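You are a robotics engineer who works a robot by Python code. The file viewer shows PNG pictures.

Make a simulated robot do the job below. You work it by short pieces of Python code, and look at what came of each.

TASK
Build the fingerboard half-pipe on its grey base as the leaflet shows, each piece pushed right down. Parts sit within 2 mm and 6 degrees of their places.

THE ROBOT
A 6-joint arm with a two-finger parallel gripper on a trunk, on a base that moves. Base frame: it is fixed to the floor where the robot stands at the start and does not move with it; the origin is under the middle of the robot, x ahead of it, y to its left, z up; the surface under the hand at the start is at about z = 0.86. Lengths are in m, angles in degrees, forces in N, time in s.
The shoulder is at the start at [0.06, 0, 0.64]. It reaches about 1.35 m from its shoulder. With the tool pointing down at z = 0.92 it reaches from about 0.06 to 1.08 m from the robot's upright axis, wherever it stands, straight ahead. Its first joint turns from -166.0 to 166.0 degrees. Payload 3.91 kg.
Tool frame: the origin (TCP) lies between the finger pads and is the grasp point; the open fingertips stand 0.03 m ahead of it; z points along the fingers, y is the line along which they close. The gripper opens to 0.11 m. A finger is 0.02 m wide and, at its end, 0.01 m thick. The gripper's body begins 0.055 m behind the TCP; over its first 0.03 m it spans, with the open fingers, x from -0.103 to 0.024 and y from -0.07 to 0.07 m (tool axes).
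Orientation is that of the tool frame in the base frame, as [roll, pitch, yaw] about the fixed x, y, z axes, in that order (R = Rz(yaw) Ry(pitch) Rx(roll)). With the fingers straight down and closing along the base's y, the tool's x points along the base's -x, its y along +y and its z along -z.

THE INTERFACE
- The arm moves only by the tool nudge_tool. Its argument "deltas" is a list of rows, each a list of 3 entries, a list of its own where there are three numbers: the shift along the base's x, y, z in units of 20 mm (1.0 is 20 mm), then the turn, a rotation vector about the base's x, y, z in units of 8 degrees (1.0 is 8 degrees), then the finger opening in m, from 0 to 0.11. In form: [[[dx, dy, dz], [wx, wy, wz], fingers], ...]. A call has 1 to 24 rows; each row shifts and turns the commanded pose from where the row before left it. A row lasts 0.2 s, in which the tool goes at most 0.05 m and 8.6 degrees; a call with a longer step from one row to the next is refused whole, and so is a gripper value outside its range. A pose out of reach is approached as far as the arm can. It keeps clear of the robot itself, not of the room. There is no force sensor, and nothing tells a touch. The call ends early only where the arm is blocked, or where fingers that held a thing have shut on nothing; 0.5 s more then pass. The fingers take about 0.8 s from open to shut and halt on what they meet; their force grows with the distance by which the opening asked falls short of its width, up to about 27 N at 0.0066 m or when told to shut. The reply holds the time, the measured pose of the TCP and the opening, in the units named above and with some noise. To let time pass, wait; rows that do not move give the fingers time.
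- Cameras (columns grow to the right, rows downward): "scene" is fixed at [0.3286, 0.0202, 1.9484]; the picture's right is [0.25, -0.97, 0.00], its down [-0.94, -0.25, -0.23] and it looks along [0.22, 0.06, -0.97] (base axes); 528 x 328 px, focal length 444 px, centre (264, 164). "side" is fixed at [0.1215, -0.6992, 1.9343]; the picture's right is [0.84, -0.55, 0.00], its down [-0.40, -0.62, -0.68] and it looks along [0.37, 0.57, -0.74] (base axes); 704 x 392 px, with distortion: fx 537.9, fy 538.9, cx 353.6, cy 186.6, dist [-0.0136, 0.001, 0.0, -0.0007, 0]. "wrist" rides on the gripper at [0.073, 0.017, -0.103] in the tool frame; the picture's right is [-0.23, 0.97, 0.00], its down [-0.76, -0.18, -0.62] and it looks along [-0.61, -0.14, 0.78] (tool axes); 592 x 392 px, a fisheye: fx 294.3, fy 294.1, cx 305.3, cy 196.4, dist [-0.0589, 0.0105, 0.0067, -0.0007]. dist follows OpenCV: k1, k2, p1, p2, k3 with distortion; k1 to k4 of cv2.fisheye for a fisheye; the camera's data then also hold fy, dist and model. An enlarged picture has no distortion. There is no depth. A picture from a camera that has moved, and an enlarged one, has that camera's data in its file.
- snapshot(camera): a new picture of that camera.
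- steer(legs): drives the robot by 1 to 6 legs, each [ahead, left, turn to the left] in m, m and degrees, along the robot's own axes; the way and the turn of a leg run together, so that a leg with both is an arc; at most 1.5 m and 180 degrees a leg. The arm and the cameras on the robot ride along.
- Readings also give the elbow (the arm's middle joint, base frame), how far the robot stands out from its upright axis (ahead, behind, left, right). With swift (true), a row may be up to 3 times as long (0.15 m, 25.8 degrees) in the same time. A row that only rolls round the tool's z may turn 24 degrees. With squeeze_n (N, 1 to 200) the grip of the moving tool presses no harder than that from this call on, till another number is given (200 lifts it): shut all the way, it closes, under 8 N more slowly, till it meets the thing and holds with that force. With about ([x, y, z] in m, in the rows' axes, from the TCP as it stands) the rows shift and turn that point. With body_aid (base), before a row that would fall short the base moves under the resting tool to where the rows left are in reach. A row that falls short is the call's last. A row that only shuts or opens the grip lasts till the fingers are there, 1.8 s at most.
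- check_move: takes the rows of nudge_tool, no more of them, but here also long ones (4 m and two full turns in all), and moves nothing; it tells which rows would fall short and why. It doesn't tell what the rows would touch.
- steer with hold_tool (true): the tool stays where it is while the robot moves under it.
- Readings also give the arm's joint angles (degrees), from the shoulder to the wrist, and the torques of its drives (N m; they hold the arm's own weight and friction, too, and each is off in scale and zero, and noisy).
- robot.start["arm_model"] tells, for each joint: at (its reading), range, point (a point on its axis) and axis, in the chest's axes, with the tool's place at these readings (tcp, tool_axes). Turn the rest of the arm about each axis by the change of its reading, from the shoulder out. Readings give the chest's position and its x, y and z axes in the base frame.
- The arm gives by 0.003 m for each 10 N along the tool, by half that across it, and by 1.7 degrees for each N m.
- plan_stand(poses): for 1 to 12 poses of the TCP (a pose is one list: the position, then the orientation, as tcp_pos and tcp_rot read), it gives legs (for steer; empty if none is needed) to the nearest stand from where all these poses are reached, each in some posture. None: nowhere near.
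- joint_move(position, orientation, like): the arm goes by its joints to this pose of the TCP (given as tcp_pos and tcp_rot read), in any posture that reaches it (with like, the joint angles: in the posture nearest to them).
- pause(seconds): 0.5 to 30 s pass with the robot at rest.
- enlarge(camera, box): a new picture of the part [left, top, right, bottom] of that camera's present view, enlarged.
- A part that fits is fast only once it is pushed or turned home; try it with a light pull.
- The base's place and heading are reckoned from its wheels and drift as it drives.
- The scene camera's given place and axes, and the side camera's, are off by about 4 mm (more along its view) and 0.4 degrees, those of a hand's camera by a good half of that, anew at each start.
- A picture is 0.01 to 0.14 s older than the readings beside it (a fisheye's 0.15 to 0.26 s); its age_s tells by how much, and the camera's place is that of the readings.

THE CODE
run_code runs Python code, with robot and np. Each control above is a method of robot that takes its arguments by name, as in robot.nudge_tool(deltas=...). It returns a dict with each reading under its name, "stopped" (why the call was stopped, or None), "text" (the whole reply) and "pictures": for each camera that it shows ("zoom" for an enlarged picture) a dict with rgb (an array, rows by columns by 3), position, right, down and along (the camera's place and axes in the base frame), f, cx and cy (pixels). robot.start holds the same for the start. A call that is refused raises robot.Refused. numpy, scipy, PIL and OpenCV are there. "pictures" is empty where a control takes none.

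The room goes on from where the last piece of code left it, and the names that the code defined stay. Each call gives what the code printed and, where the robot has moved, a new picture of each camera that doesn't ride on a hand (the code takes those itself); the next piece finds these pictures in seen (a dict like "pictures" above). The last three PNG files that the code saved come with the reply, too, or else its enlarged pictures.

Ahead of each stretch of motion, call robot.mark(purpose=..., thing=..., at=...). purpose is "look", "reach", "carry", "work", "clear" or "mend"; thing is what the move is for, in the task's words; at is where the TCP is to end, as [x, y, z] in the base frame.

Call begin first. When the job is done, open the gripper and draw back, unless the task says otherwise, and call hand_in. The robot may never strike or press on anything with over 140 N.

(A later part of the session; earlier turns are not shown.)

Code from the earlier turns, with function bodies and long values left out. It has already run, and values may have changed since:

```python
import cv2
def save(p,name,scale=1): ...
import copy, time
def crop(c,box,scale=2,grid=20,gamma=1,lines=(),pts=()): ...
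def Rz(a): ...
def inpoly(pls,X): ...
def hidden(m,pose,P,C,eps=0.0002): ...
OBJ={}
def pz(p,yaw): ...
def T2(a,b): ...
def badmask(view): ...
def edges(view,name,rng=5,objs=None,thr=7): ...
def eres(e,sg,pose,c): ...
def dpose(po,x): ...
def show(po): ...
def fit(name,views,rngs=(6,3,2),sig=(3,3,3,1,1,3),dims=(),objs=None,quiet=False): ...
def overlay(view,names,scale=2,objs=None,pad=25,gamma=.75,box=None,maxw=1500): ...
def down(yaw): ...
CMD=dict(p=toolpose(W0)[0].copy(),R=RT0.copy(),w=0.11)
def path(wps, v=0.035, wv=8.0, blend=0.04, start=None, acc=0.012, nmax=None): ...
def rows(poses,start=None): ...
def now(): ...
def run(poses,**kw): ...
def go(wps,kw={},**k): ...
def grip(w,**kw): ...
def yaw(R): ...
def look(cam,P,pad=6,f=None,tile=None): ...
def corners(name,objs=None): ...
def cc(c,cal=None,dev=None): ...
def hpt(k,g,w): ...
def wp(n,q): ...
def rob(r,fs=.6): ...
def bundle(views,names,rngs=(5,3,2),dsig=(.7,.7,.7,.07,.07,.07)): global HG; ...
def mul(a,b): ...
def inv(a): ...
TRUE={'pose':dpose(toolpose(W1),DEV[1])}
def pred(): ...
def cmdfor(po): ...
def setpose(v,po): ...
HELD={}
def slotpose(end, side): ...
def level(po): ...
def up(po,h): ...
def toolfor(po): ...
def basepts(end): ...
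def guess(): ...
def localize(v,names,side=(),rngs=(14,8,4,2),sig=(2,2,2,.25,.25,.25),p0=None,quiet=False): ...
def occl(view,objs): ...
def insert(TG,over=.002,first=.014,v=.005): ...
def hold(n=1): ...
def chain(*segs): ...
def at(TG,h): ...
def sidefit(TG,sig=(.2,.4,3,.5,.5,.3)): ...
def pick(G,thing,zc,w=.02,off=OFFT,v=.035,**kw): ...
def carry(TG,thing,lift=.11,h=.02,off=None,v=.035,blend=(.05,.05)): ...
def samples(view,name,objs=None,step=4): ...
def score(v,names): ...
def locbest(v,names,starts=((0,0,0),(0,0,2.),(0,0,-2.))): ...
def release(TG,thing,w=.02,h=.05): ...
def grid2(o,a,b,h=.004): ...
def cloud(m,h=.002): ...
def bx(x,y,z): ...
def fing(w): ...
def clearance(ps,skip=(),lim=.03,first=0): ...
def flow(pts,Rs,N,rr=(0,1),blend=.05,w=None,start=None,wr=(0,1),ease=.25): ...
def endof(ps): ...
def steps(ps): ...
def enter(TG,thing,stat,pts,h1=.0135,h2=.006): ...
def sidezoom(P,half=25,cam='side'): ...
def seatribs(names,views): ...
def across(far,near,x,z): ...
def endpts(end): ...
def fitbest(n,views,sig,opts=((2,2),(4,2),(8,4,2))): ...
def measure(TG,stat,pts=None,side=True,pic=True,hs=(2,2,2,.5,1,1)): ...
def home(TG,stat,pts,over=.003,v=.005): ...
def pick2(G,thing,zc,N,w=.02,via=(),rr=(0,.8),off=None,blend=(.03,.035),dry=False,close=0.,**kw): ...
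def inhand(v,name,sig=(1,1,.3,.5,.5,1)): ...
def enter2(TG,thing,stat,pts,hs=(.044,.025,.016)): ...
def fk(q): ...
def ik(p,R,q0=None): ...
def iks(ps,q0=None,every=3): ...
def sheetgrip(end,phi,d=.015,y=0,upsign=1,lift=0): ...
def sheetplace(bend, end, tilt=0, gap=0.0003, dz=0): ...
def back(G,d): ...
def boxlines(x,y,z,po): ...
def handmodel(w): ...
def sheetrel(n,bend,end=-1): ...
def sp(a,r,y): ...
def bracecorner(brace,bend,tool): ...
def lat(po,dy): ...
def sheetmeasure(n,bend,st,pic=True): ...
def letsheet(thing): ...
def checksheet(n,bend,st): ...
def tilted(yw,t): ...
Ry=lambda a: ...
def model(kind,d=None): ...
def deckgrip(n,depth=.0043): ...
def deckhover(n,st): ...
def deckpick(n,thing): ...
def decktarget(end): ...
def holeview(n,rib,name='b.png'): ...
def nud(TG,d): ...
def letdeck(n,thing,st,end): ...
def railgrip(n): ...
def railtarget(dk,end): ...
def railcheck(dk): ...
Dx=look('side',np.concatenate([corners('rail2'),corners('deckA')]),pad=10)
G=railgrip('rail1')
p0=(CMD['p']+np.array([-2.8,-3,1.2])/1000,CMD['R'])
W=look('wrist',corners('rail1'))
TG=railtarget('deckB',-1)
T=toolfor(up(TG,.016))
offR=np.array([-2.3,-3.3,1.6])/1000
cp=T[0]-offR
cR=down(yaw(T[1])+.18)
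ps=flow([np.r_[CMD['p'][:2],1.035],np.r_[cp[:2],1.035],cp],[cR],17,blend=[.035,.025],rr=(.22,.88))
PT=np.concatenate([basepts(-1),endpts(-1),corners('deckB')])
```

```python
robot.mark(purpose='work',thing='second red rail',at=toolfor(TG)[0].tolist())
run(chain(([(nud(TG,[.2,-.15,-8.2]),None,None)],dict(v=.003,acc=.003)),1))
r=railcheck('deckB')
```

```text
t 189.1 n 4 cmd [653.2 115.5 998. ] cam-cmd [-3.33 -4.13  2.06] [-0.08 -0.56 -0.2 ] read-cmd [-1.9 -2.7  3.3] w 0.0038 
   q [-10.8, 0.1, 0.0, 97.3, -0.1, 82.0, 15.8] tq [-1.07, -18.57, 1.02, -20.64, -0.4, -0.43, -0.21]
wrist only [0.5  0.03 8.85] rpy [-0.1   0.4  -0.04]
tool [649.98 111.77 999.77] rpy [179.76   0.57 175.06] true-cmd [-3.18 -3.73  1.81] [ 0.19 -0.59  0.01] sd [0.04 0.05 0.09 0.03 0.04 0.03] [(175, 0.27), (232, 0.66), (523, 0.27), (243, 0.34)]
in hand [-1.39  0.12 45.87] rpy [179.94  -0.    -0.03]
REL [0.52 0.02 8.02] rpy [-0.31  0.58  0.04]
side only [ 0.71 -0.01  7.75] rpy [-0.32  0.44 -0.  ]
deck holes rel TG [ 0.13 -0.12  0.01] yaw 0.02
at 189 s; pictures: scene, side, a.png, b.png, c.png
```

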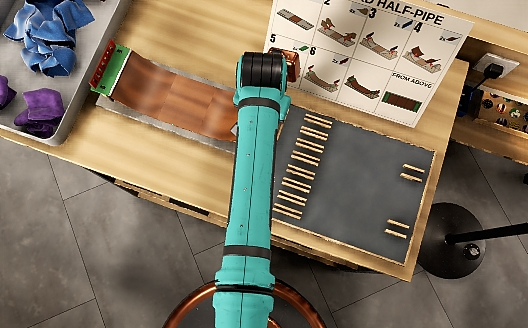

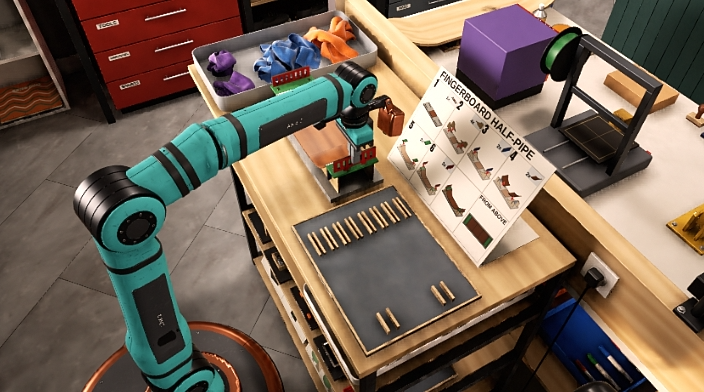

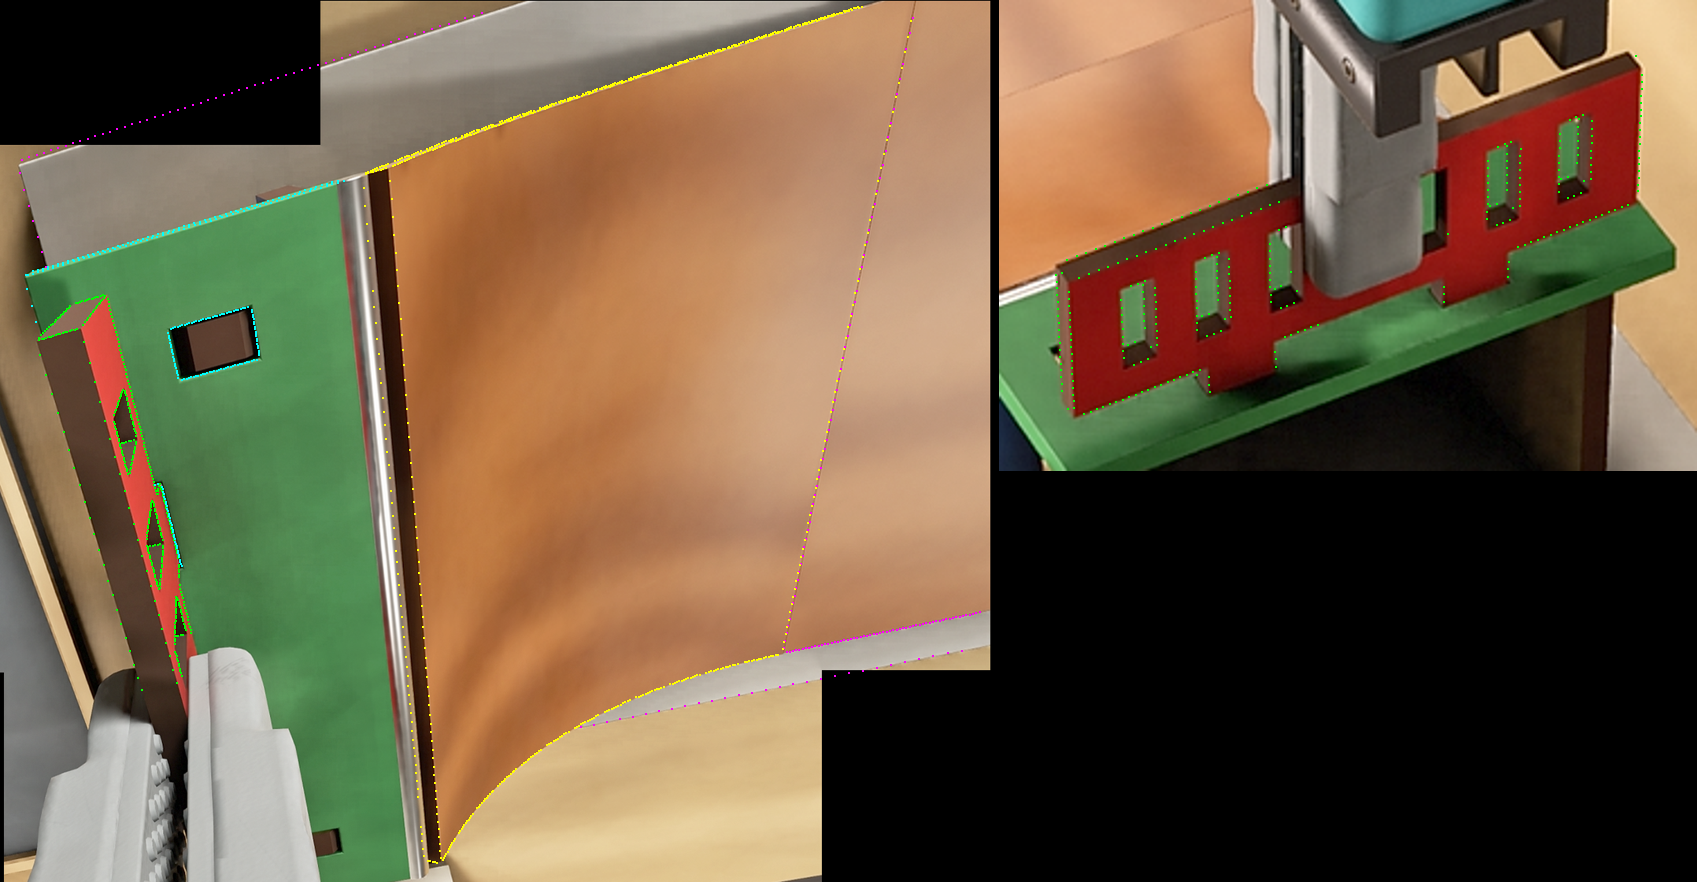

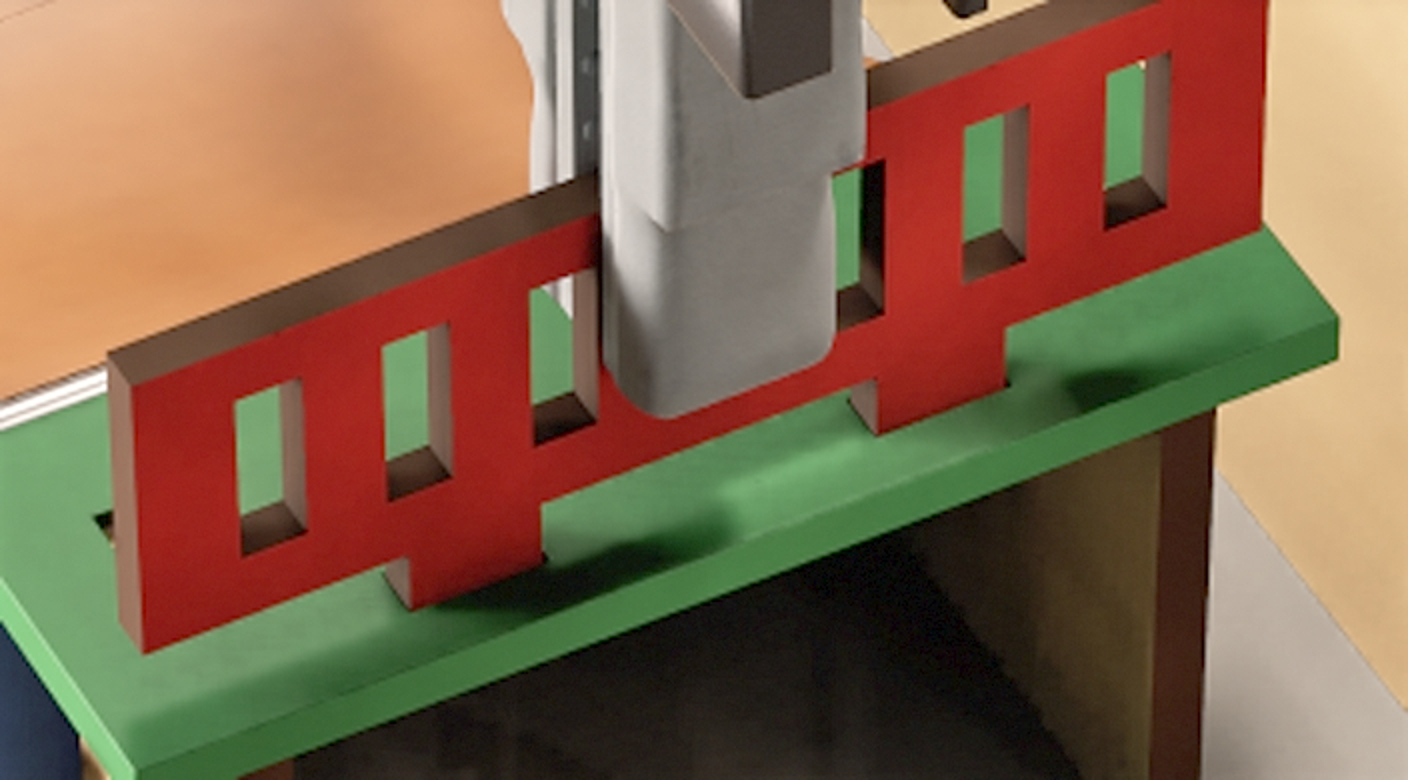

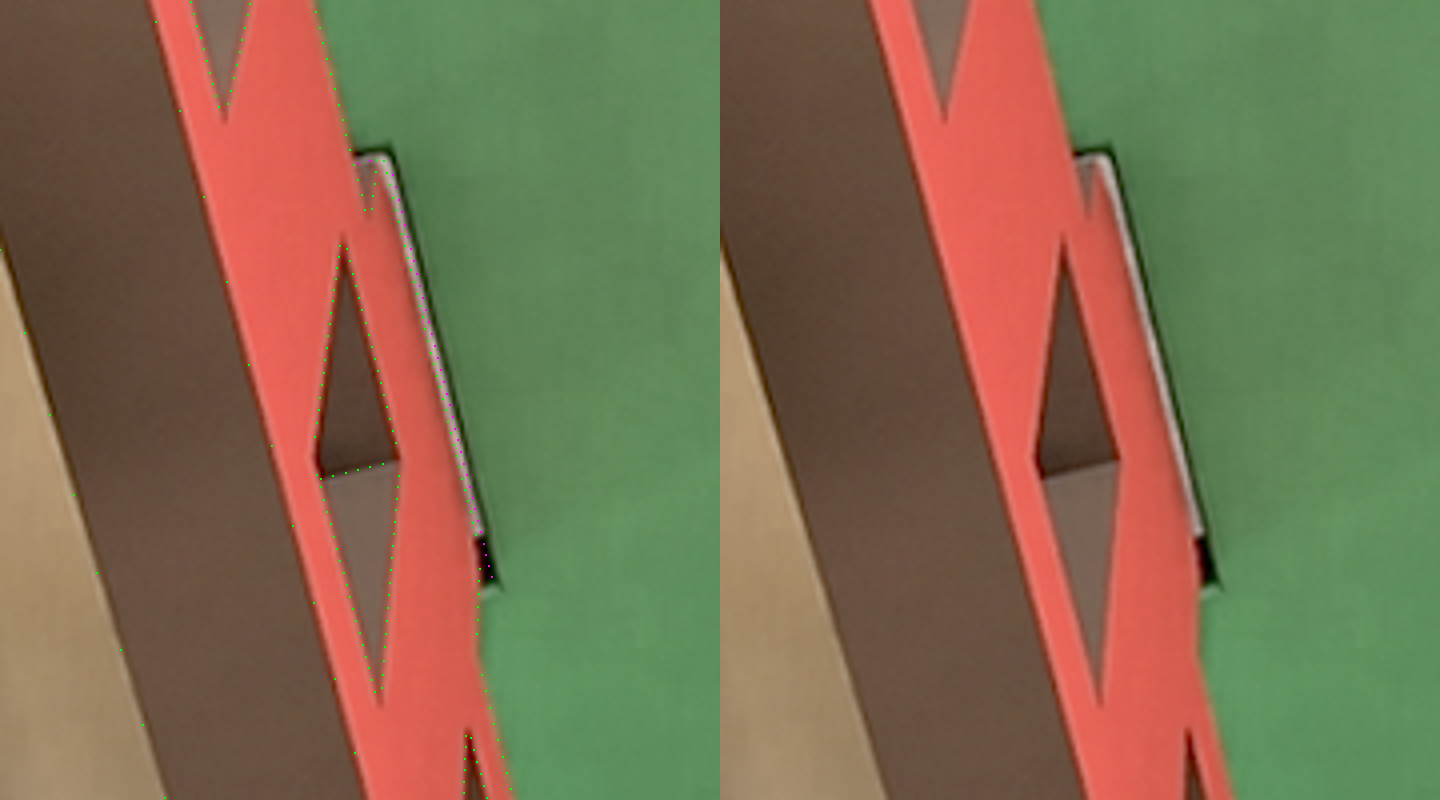

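```python
run(chain(([(nud(TG,[-.2,-1.1,-5]),None,None),(nud(TG,[-.2,-1.1,-10.7]),None,None)],dict(v=.004,acc=.004,blend=.001)),2))
r=railcheck('deckB'); print('rail in base',show(mul(inv(OBJ['base'][1]),OBJ['rail1'][1])))
```

```text
t 190.2 n 5 cmd [653.5 116.6 987.3] cam-cmd [-3.24 -4.03  4.82] [-0.   -0.15 -0.17] read-cmd [-3.6 -3.3  5.5] w 0.0038 
   q [-10.8, 0.3, 0.0, 97.9, 0.0, 81.5, 15.9] tq [-1.36, -14.74, 1.39, -16.41, -0.43, -0.47, -0.14]
wrist only [ 0.25 -0.99  1.14] rpy [ 0.13 -0.46  0.  ]
tool [650.91 113.02 992.03] rpy [179.95  -0.12 175.06] true-cmd [-2.54 -3.55  4.76] [0.06 0.11 0.01] sd [0.05 0.06 0.12 0.03 0.04 0.03] [(165, 0.35), (201, 0.79), (586, 0.25), (227, 1.24)]
in hand [-1.33  0.09 45.9 ] rpy [179.99   0.15  -0.04]
REL [ 0.31 -1.12  0.22] rpy [-0.07 -0.27  0.05]
side only [ 0.94 -1.09 -0.01] rpy [-0.19 -0.14  0.06]
deck holes rel TG [ 0.17 -0.72  0.09] yaw -0.12
rail in base [-203.3    -0.     70.44] rpy [-0.07 -0.27 90.02]
at 190 s; pictures: scene, side, a.png, b.png, c.png
```

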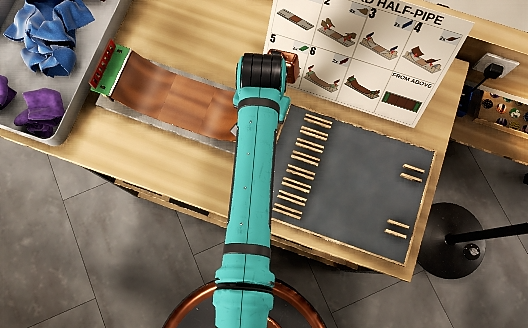

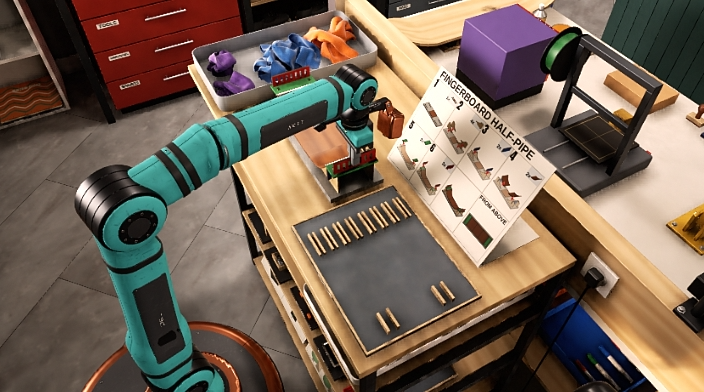

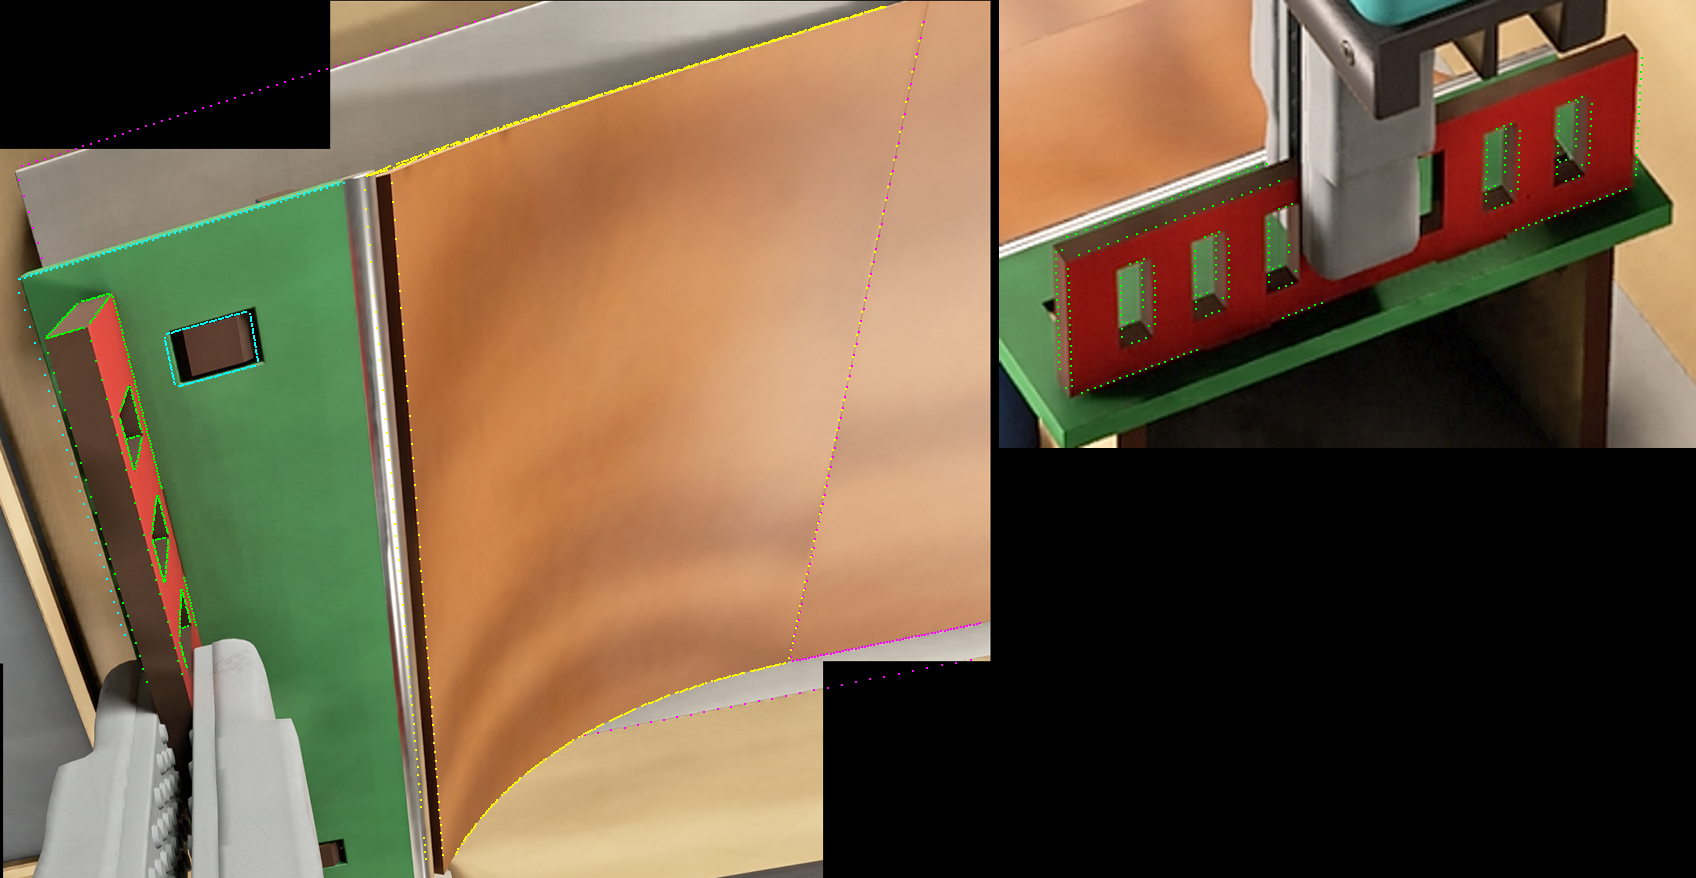

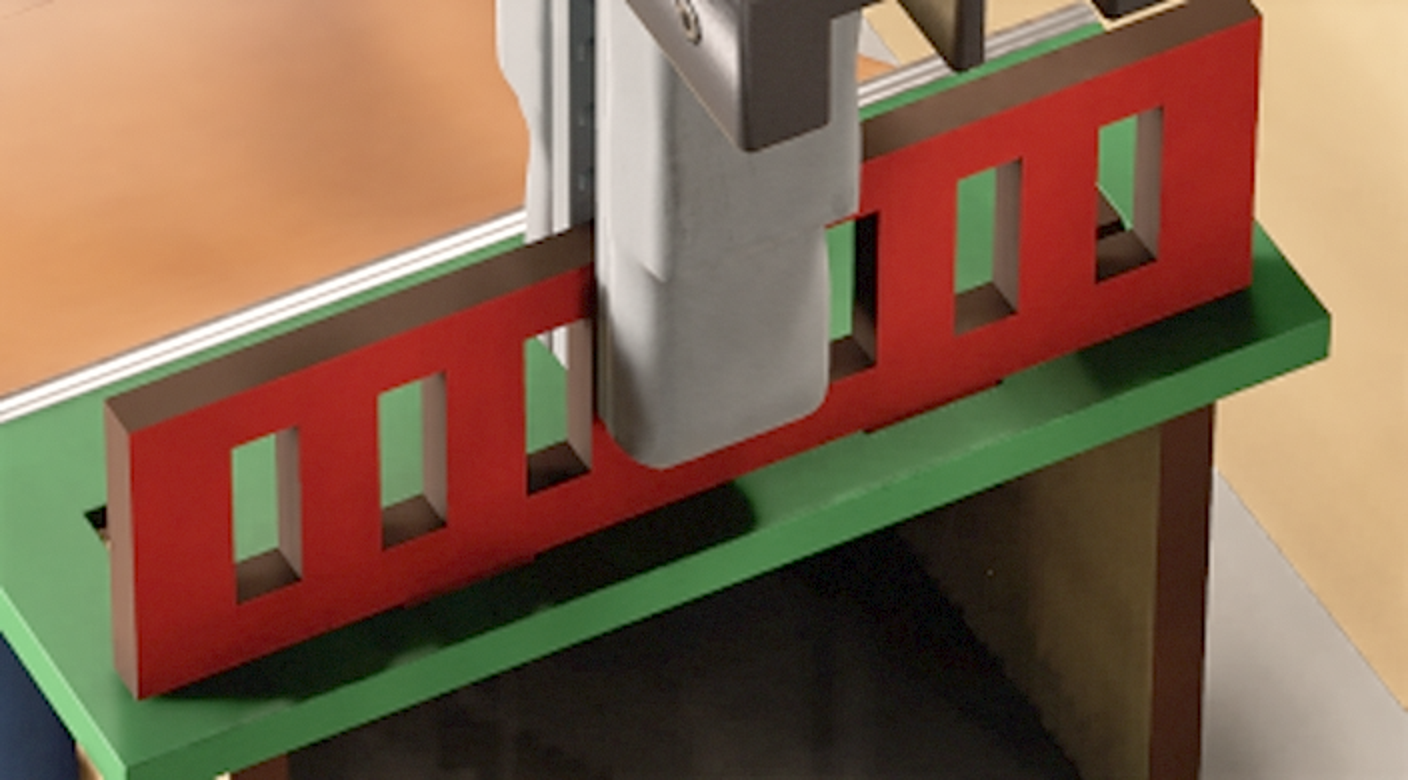

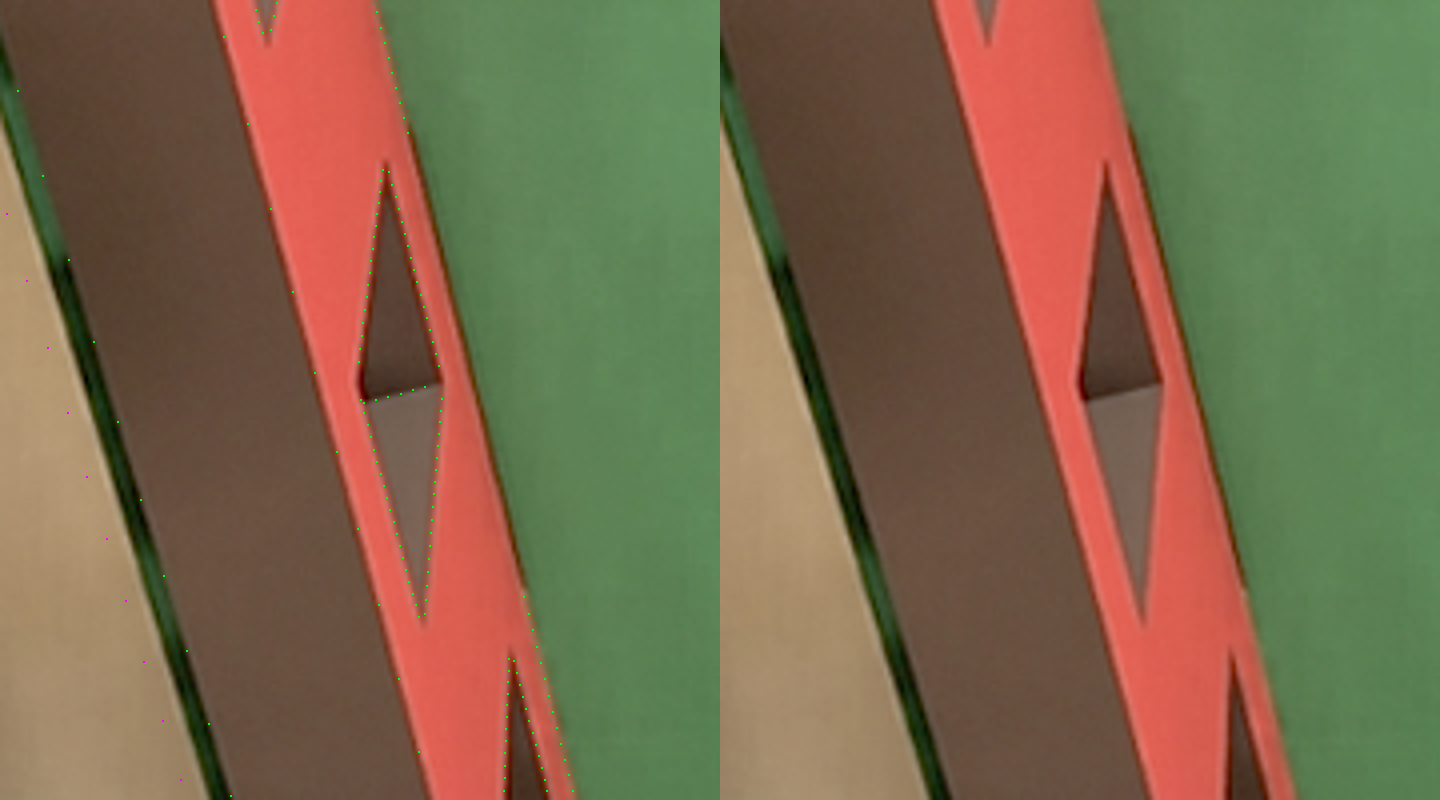

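```python
TG2=(TG[0]+TG[1]@np.array([.5,-1.1,.1])/1000,TG[1]); OBJ['deckB'][1]=(OBJ['deckB'][1][0]+TG[1]@np.array([.3,-.72,0])/1000,OBJ['deckB'][1][1])
release(TG2,'second red rail',w=.03,h=.042)
_=robot.snapshot(camera='wrist')
Dx=look('side',np.concatenate([corners(n) for n in('rail1','deckB','rib1','rib2','sheetA')]),pad=10)
W=look('wrist',np.concatenate([PT,corners('rail1')])); Dx['hand']=W['hand']
localize(W,['base','deckB','rail1','sheetA'],p0=(CMD['p']+np.array([-2.3,-3.8,1.6])/1000,CMD['R']),rngs=(10,6,3,2))
for n in('rail1','deckB'):
    fit(n,[W,Dx],rngs=(4,3,2),sig=(1,1,1,3,1,1)); print(n,'in base frame',show(mul(inv(OBJ['base'][1]),OBJ[n][1])))
save(overlay(W,['rail1','deckB','base','sheetA'],maxw=1000),'a.png')
save(overlay(Dx,['rail1','deckB','base','sheetA','rib1','rib2','brace1'],2,maxw=1400),'b.png')
```

```text
t 192.0 n 5 cmd [ 653.5  116.6 1029.3] cam-cmd [-3.2  -3.49  3.39] [ 0.04 -0.21 -0.11] read-cmd [-2.9 -4.5  4. ] w 0.03 
   q [-10.8, 0.2, 0.0, 93.7, 0.0, 85.8, 15.9] tq [-1.63, -17.14, 1.11, -20.36, -0.24, -0.33, -0.28]
tool [ 650.65  113.27 1031.41] rpy [179.95   0.11 174.99] true-cmd [-2.8  -3.3   2.14] [ 0.04 -0.11 -0.06] sd [0.07 0.06 0.15 0.04 0.04 0.02] [(184, 0.29), (306, 0.16), (591, 0.08), (450, 0.23)]
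rail1 [651.91 113.08 946.03] rpy [ -0.09  -0.22 175.01] d [-0.05  0.04  0.03  0.11  0.22 -0.04] sd [0.03 0.01 0.06 0.03 0.06 0.01] [(592, 0.09), (334, 0.33)]
rail1 in base frame [-203.28    0.24   70.35] rpy [-0.09 -0.22 89.92]
deckB [653.51 128.59 945.61] rpy [ -0.04  -1.22 -95.03] d [ 0.    0.05 -0.29 -1.22  0.14 -0.08] sd [0.02 0.02 0.15 0.43 0.07 0.03] [(305, 0.64), (167, 0.12)]
deckB in base frame [-187.69   -0.02   69.93] rpy [ -0.04  -1.22 179.88]
at 192 s; pictures: scene, side, a.png, b.png
```

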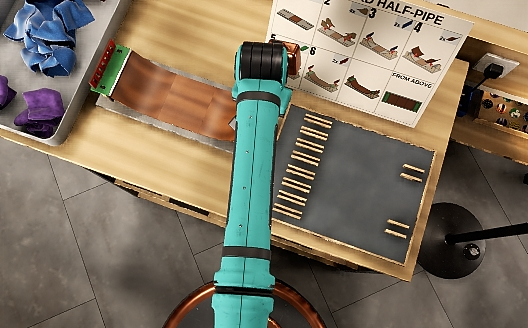

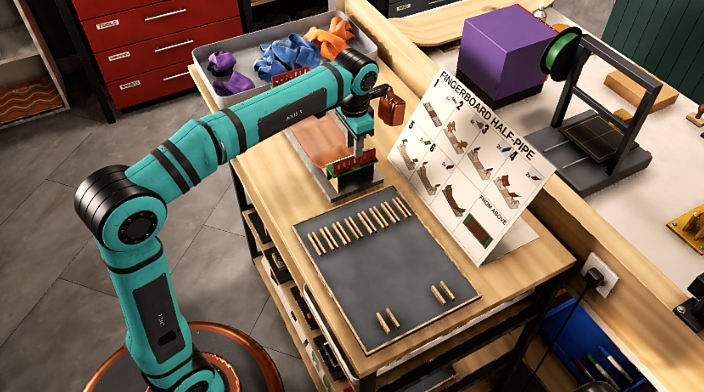

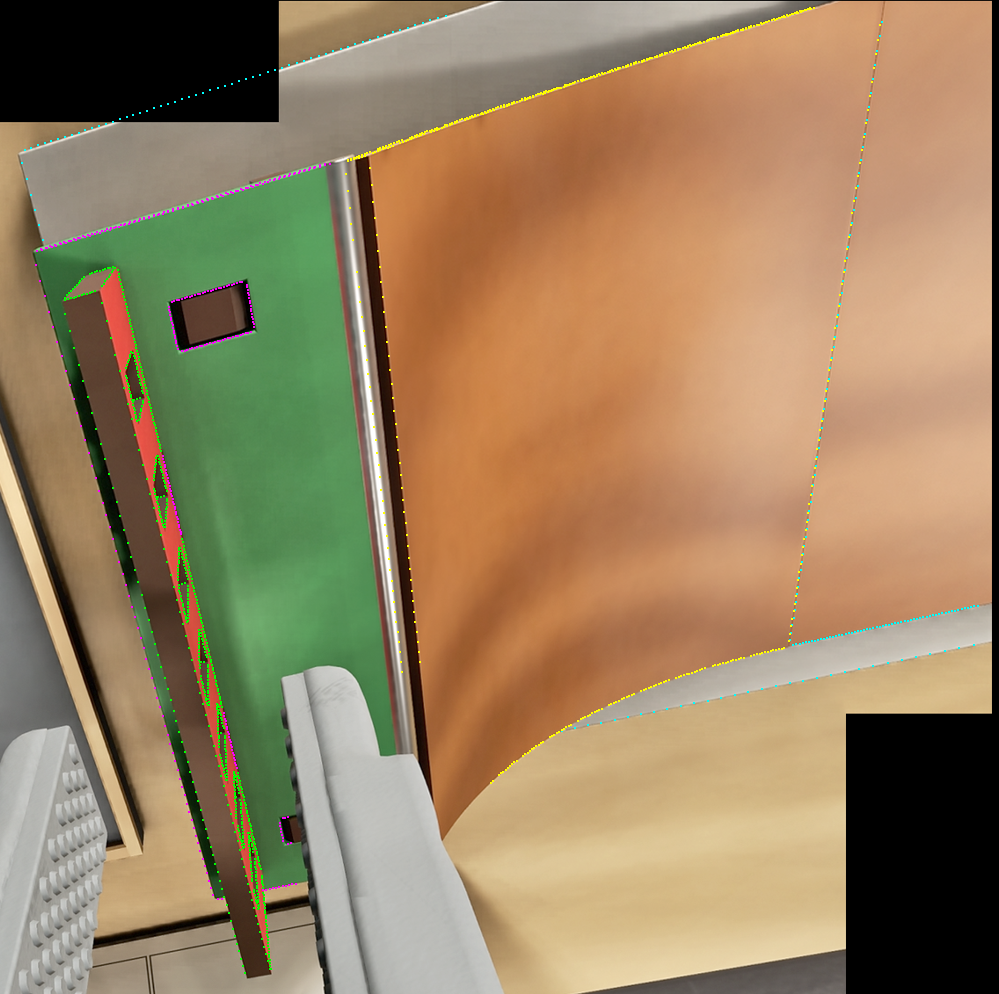

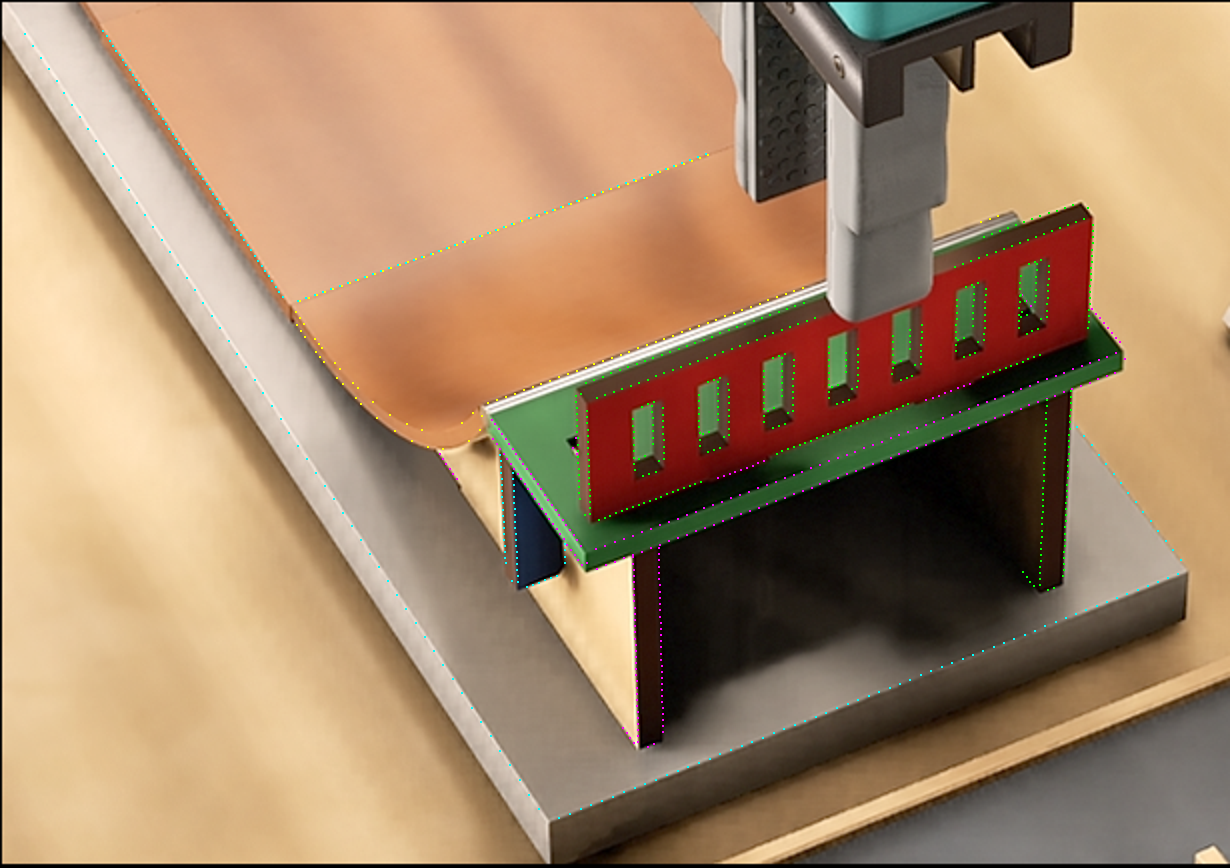

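```python
end=np.array([.56,-.08,1.07])
ps=flow([CMD['p']+[0,0,.03],end],[CMD['R']],10,blend=.025,w=.08,wr=(.2,.9))
print(steps(ps)); clearance(ps,lim=.04)
robot.mark(purpose='clear',thing='fingerboard half-pipe',at=end.tolist())
run(ps)
allp=np.concatenate([corners(n) for n in OBJ])
S=look('scene',allp,pad=8); D=look('side',allp,pad=8)
save(overlay(S,list(OBJ),2,maxw=1800),'a.png')
save(overlay(D,list(OBJ),2,maxw=1400),'b.png')
```

```text
max step 30 mm 0.0 deg
   ('fingers', 'rail1') [(0, 31)]
t 195.1 n 10 cmd [ 560.  -80. 1070.] cam-cmd [-2.82 -3.28  2.84] [ 0.15 -0.24 -0.16] read-cmd [-3.7 -3.1  4. ] w 0.0806 
   q [9.6, -8.9, 0.0, 98.6, 0.2, 90.0, -4.6] tq [-1.28, -10.93, 1.07, -19.85, -0.3, -0.49, -0.19]
at 195 s; pictures: scene, side, a.png, b.png
```

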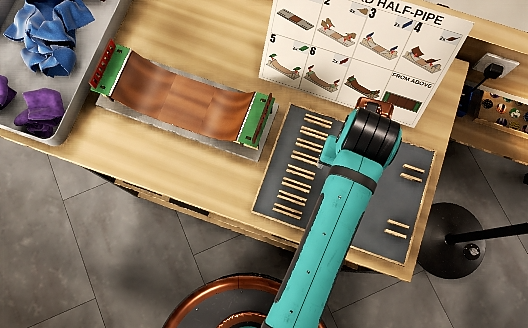

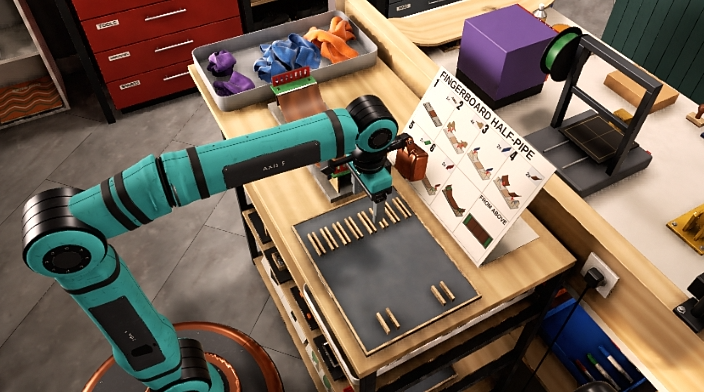

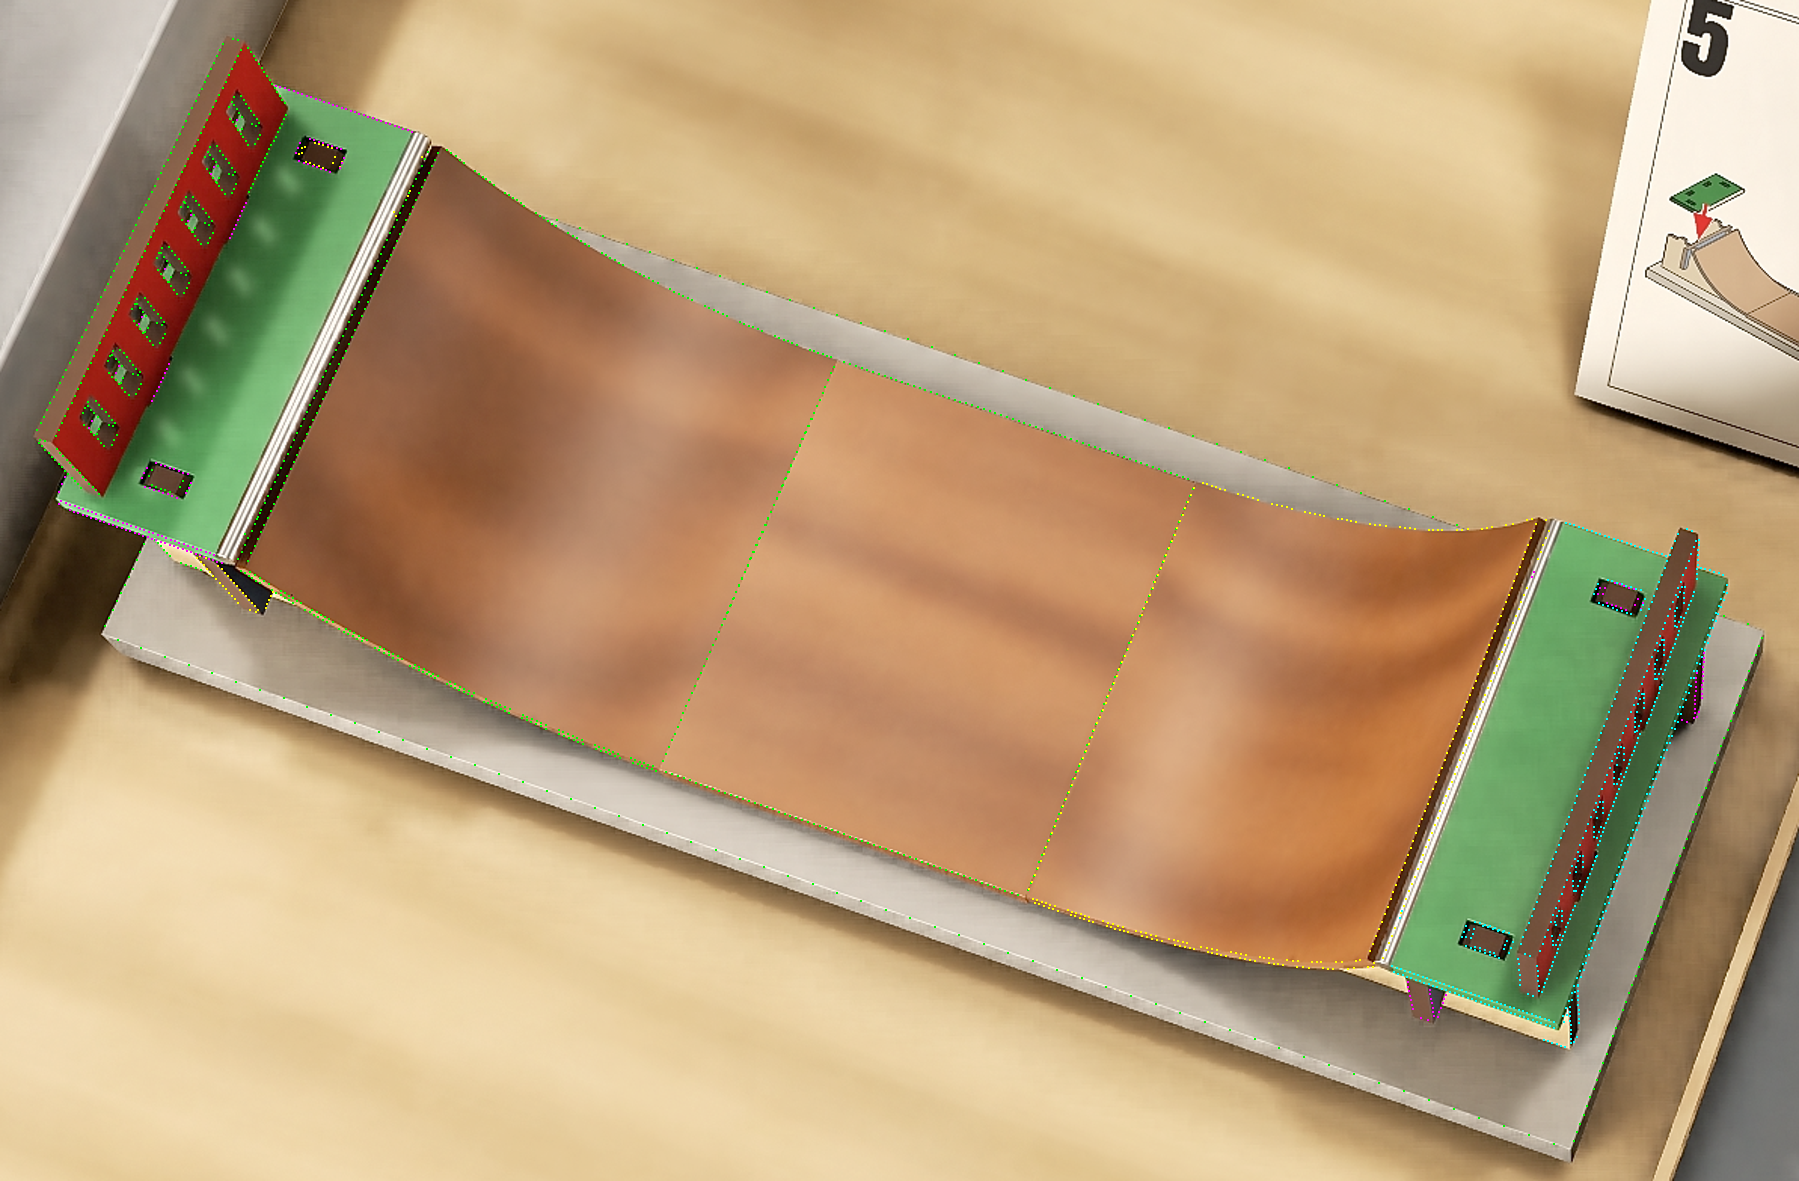

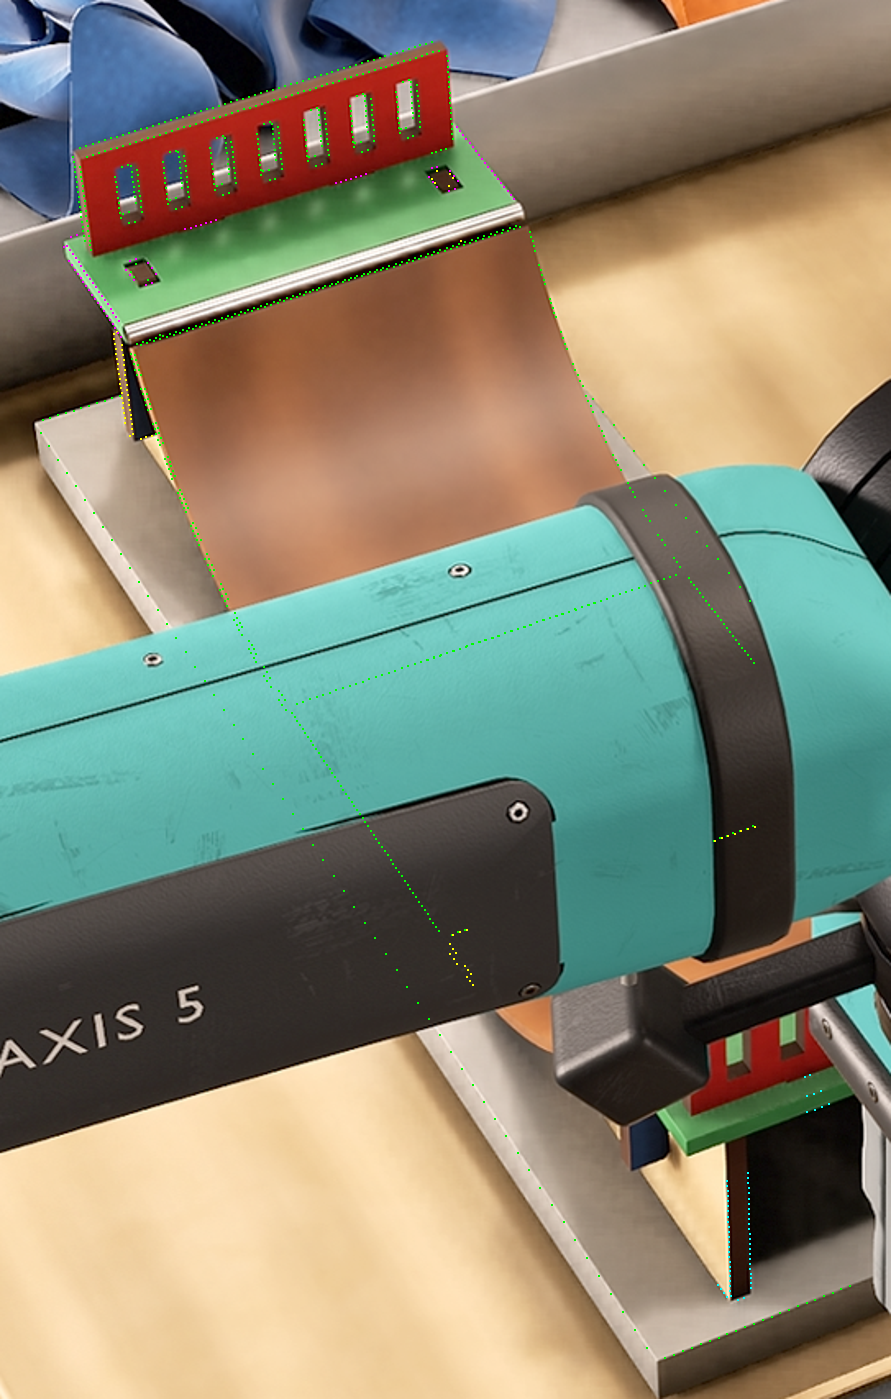

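```python
DL=look('side',np.concatenate([corners(n) for n in('rail2','deckA','brace2')]),pad=14)
o2=copy.deepcopy(OBJ)
fit('base',[S,Dx],objs=o2,rngs=(4,2),sig=(1,1,.3,.1,.1,.5))
for names,V in((['rib1','rib2','brace1','sheetA','deckB','rail1'],[S,Dx]),(['rib3','rib4','brace2','sheetB','deckA','rail2'],[S,DL])):
    for n in names:
        fit(n,V,objs=o2,rngs=(4,2),sig=(1,1,1,.5,.5,.5),quiet=True)
        print(n.ljust(7),show(mul(inv(o2['base'][1]),o2[n][1])),'  change',np.round((o2[n][1][0]-OBJ[n][1][0])*1000,2))
a=robot.start['pictures']; b={c:robot.snapshot(camera=c)['pictures'][c]['rgb'] for c in('scene','side')}
save(cv2.resize(np.hstack([a['scene']['rgb'],b['scene']]),None,fx=1.7,fy=1.7,interpolation=cv2.INTER_CUBIC),'a.png')
save(cv2.resize(np.hstack([a['side']['rgb'],b['side']]),None,fx=1.3,fy=1.3,interpolation=cv2.INTER_CUBIC),'b.png')
```

```text
base [669.52 315.57 875.76] rpy [ 0.15 -0.06 85.13] d [-0.04 -0.03  0.08  0.07  0.15  0.05] sd [0.05 0.05 0.13 0.03 0.05 0.03] [(399, 0.2), (225, 0.38)]
rib1    [-160.72  -50.06   -0.05] rpy [  0.03  -0.05 179.89]   change [-0.02  0.14 -0.16]
rib2    [-160.59   50.07   -0.12] rpy [  0.08  -0.33 179.54]   change [-0.03  0.21  0.04]
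brace1  [-172.94   -0.07   63.71] rpy [-0.12  0.02 89.98]   change [-0.24  0.18 -0.02]
sheetA  [-114.62   -0.37   21.43] rpy [ 0.17 29.43  0.06]   change [ 0.03  0.52 -0.51]
deckB   [-187.39    0.49   70.14] rpy [  0.    -0.45 179.84]   change [-0.2   0.22  0.1 ]
rail1   [-202.96    0.61   70.17] rpy [-0.11 -0.02 89.86]   change [-0.04  0.23 -0.3 ]
rib3    [160.08 -49.95  -0.63] rpy [0.   0.16 0.17]   change [-0.14  0.14 -0.43]
rib4    [160.14  49.69  -0.86] rpy [-0.33  0.21  0.1 ]   change [-0.2   0.01 -0.38]
brace2  [171.74  -0.27  63.45] rpy [-0.07 -0.1  89.85]   change [-0.03 -0.12 -0.04]
sheetB  [114.92  -0.3   21.97] rpy [ -0.17  29.8  179.93]   change [ 0.04  0.07 -0.25]
deckA   [187.07  -0.41  69.87] rpy [ 0.13 -0.11  0.13]   change [ 0.49  0.46 -0.63]
rail2   [203.4   -0.05  69.83] rpy [-0.18  0.06 89.96]   change [ 0.46  0.56 -0.52]
at 195 s; pictures: a.png, b.png
```

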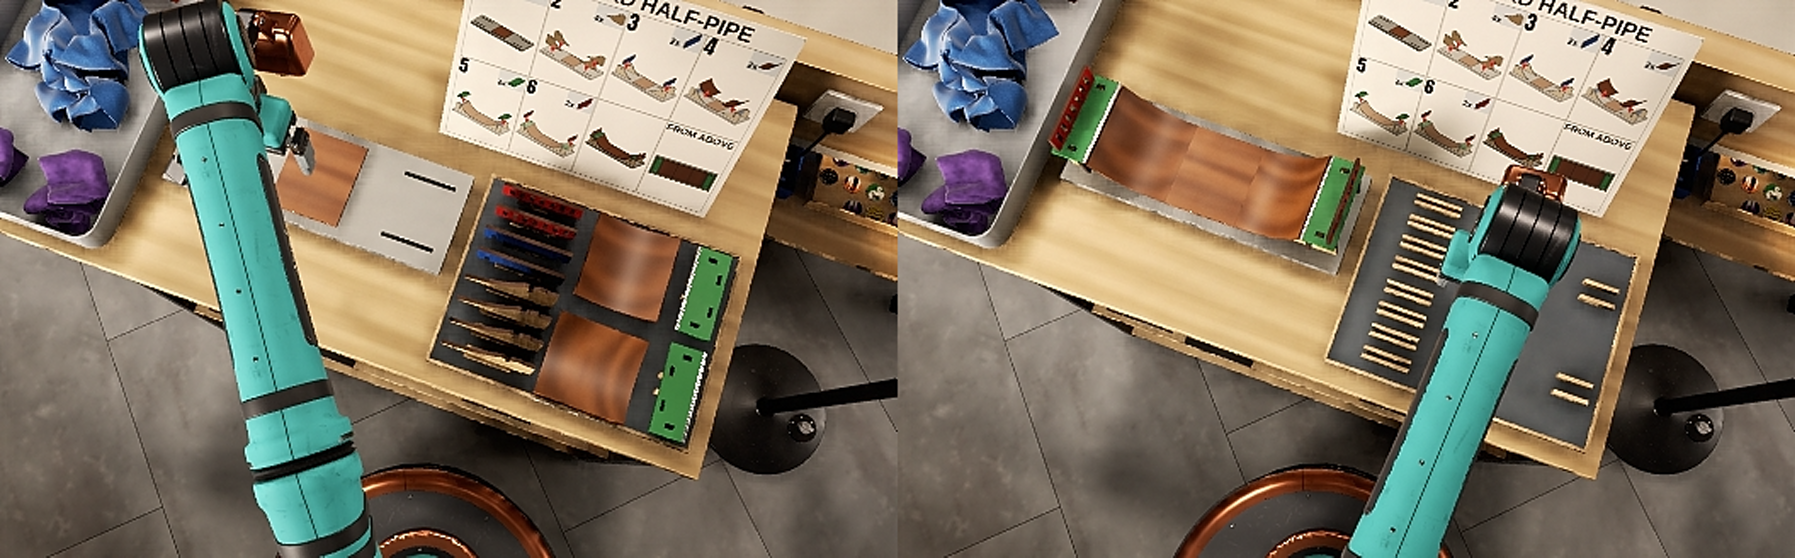

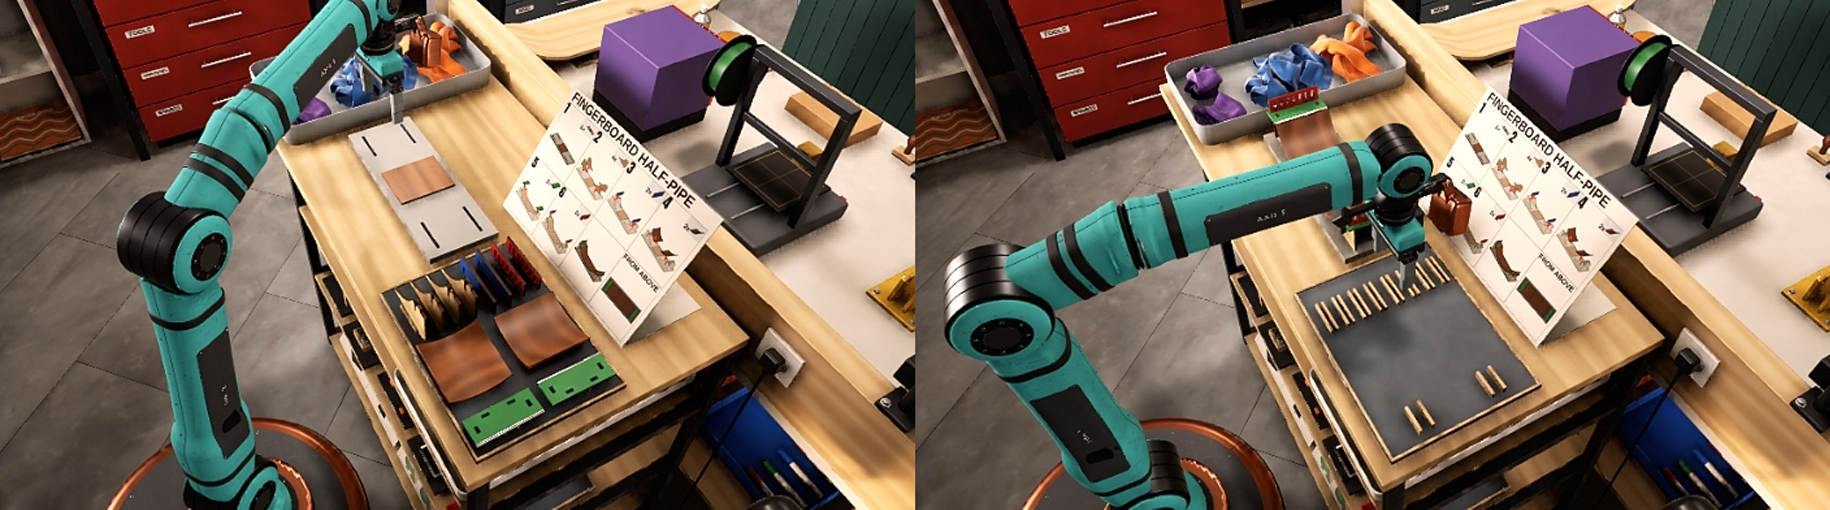

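Request:
hand_in()

```text
Handed in.
```

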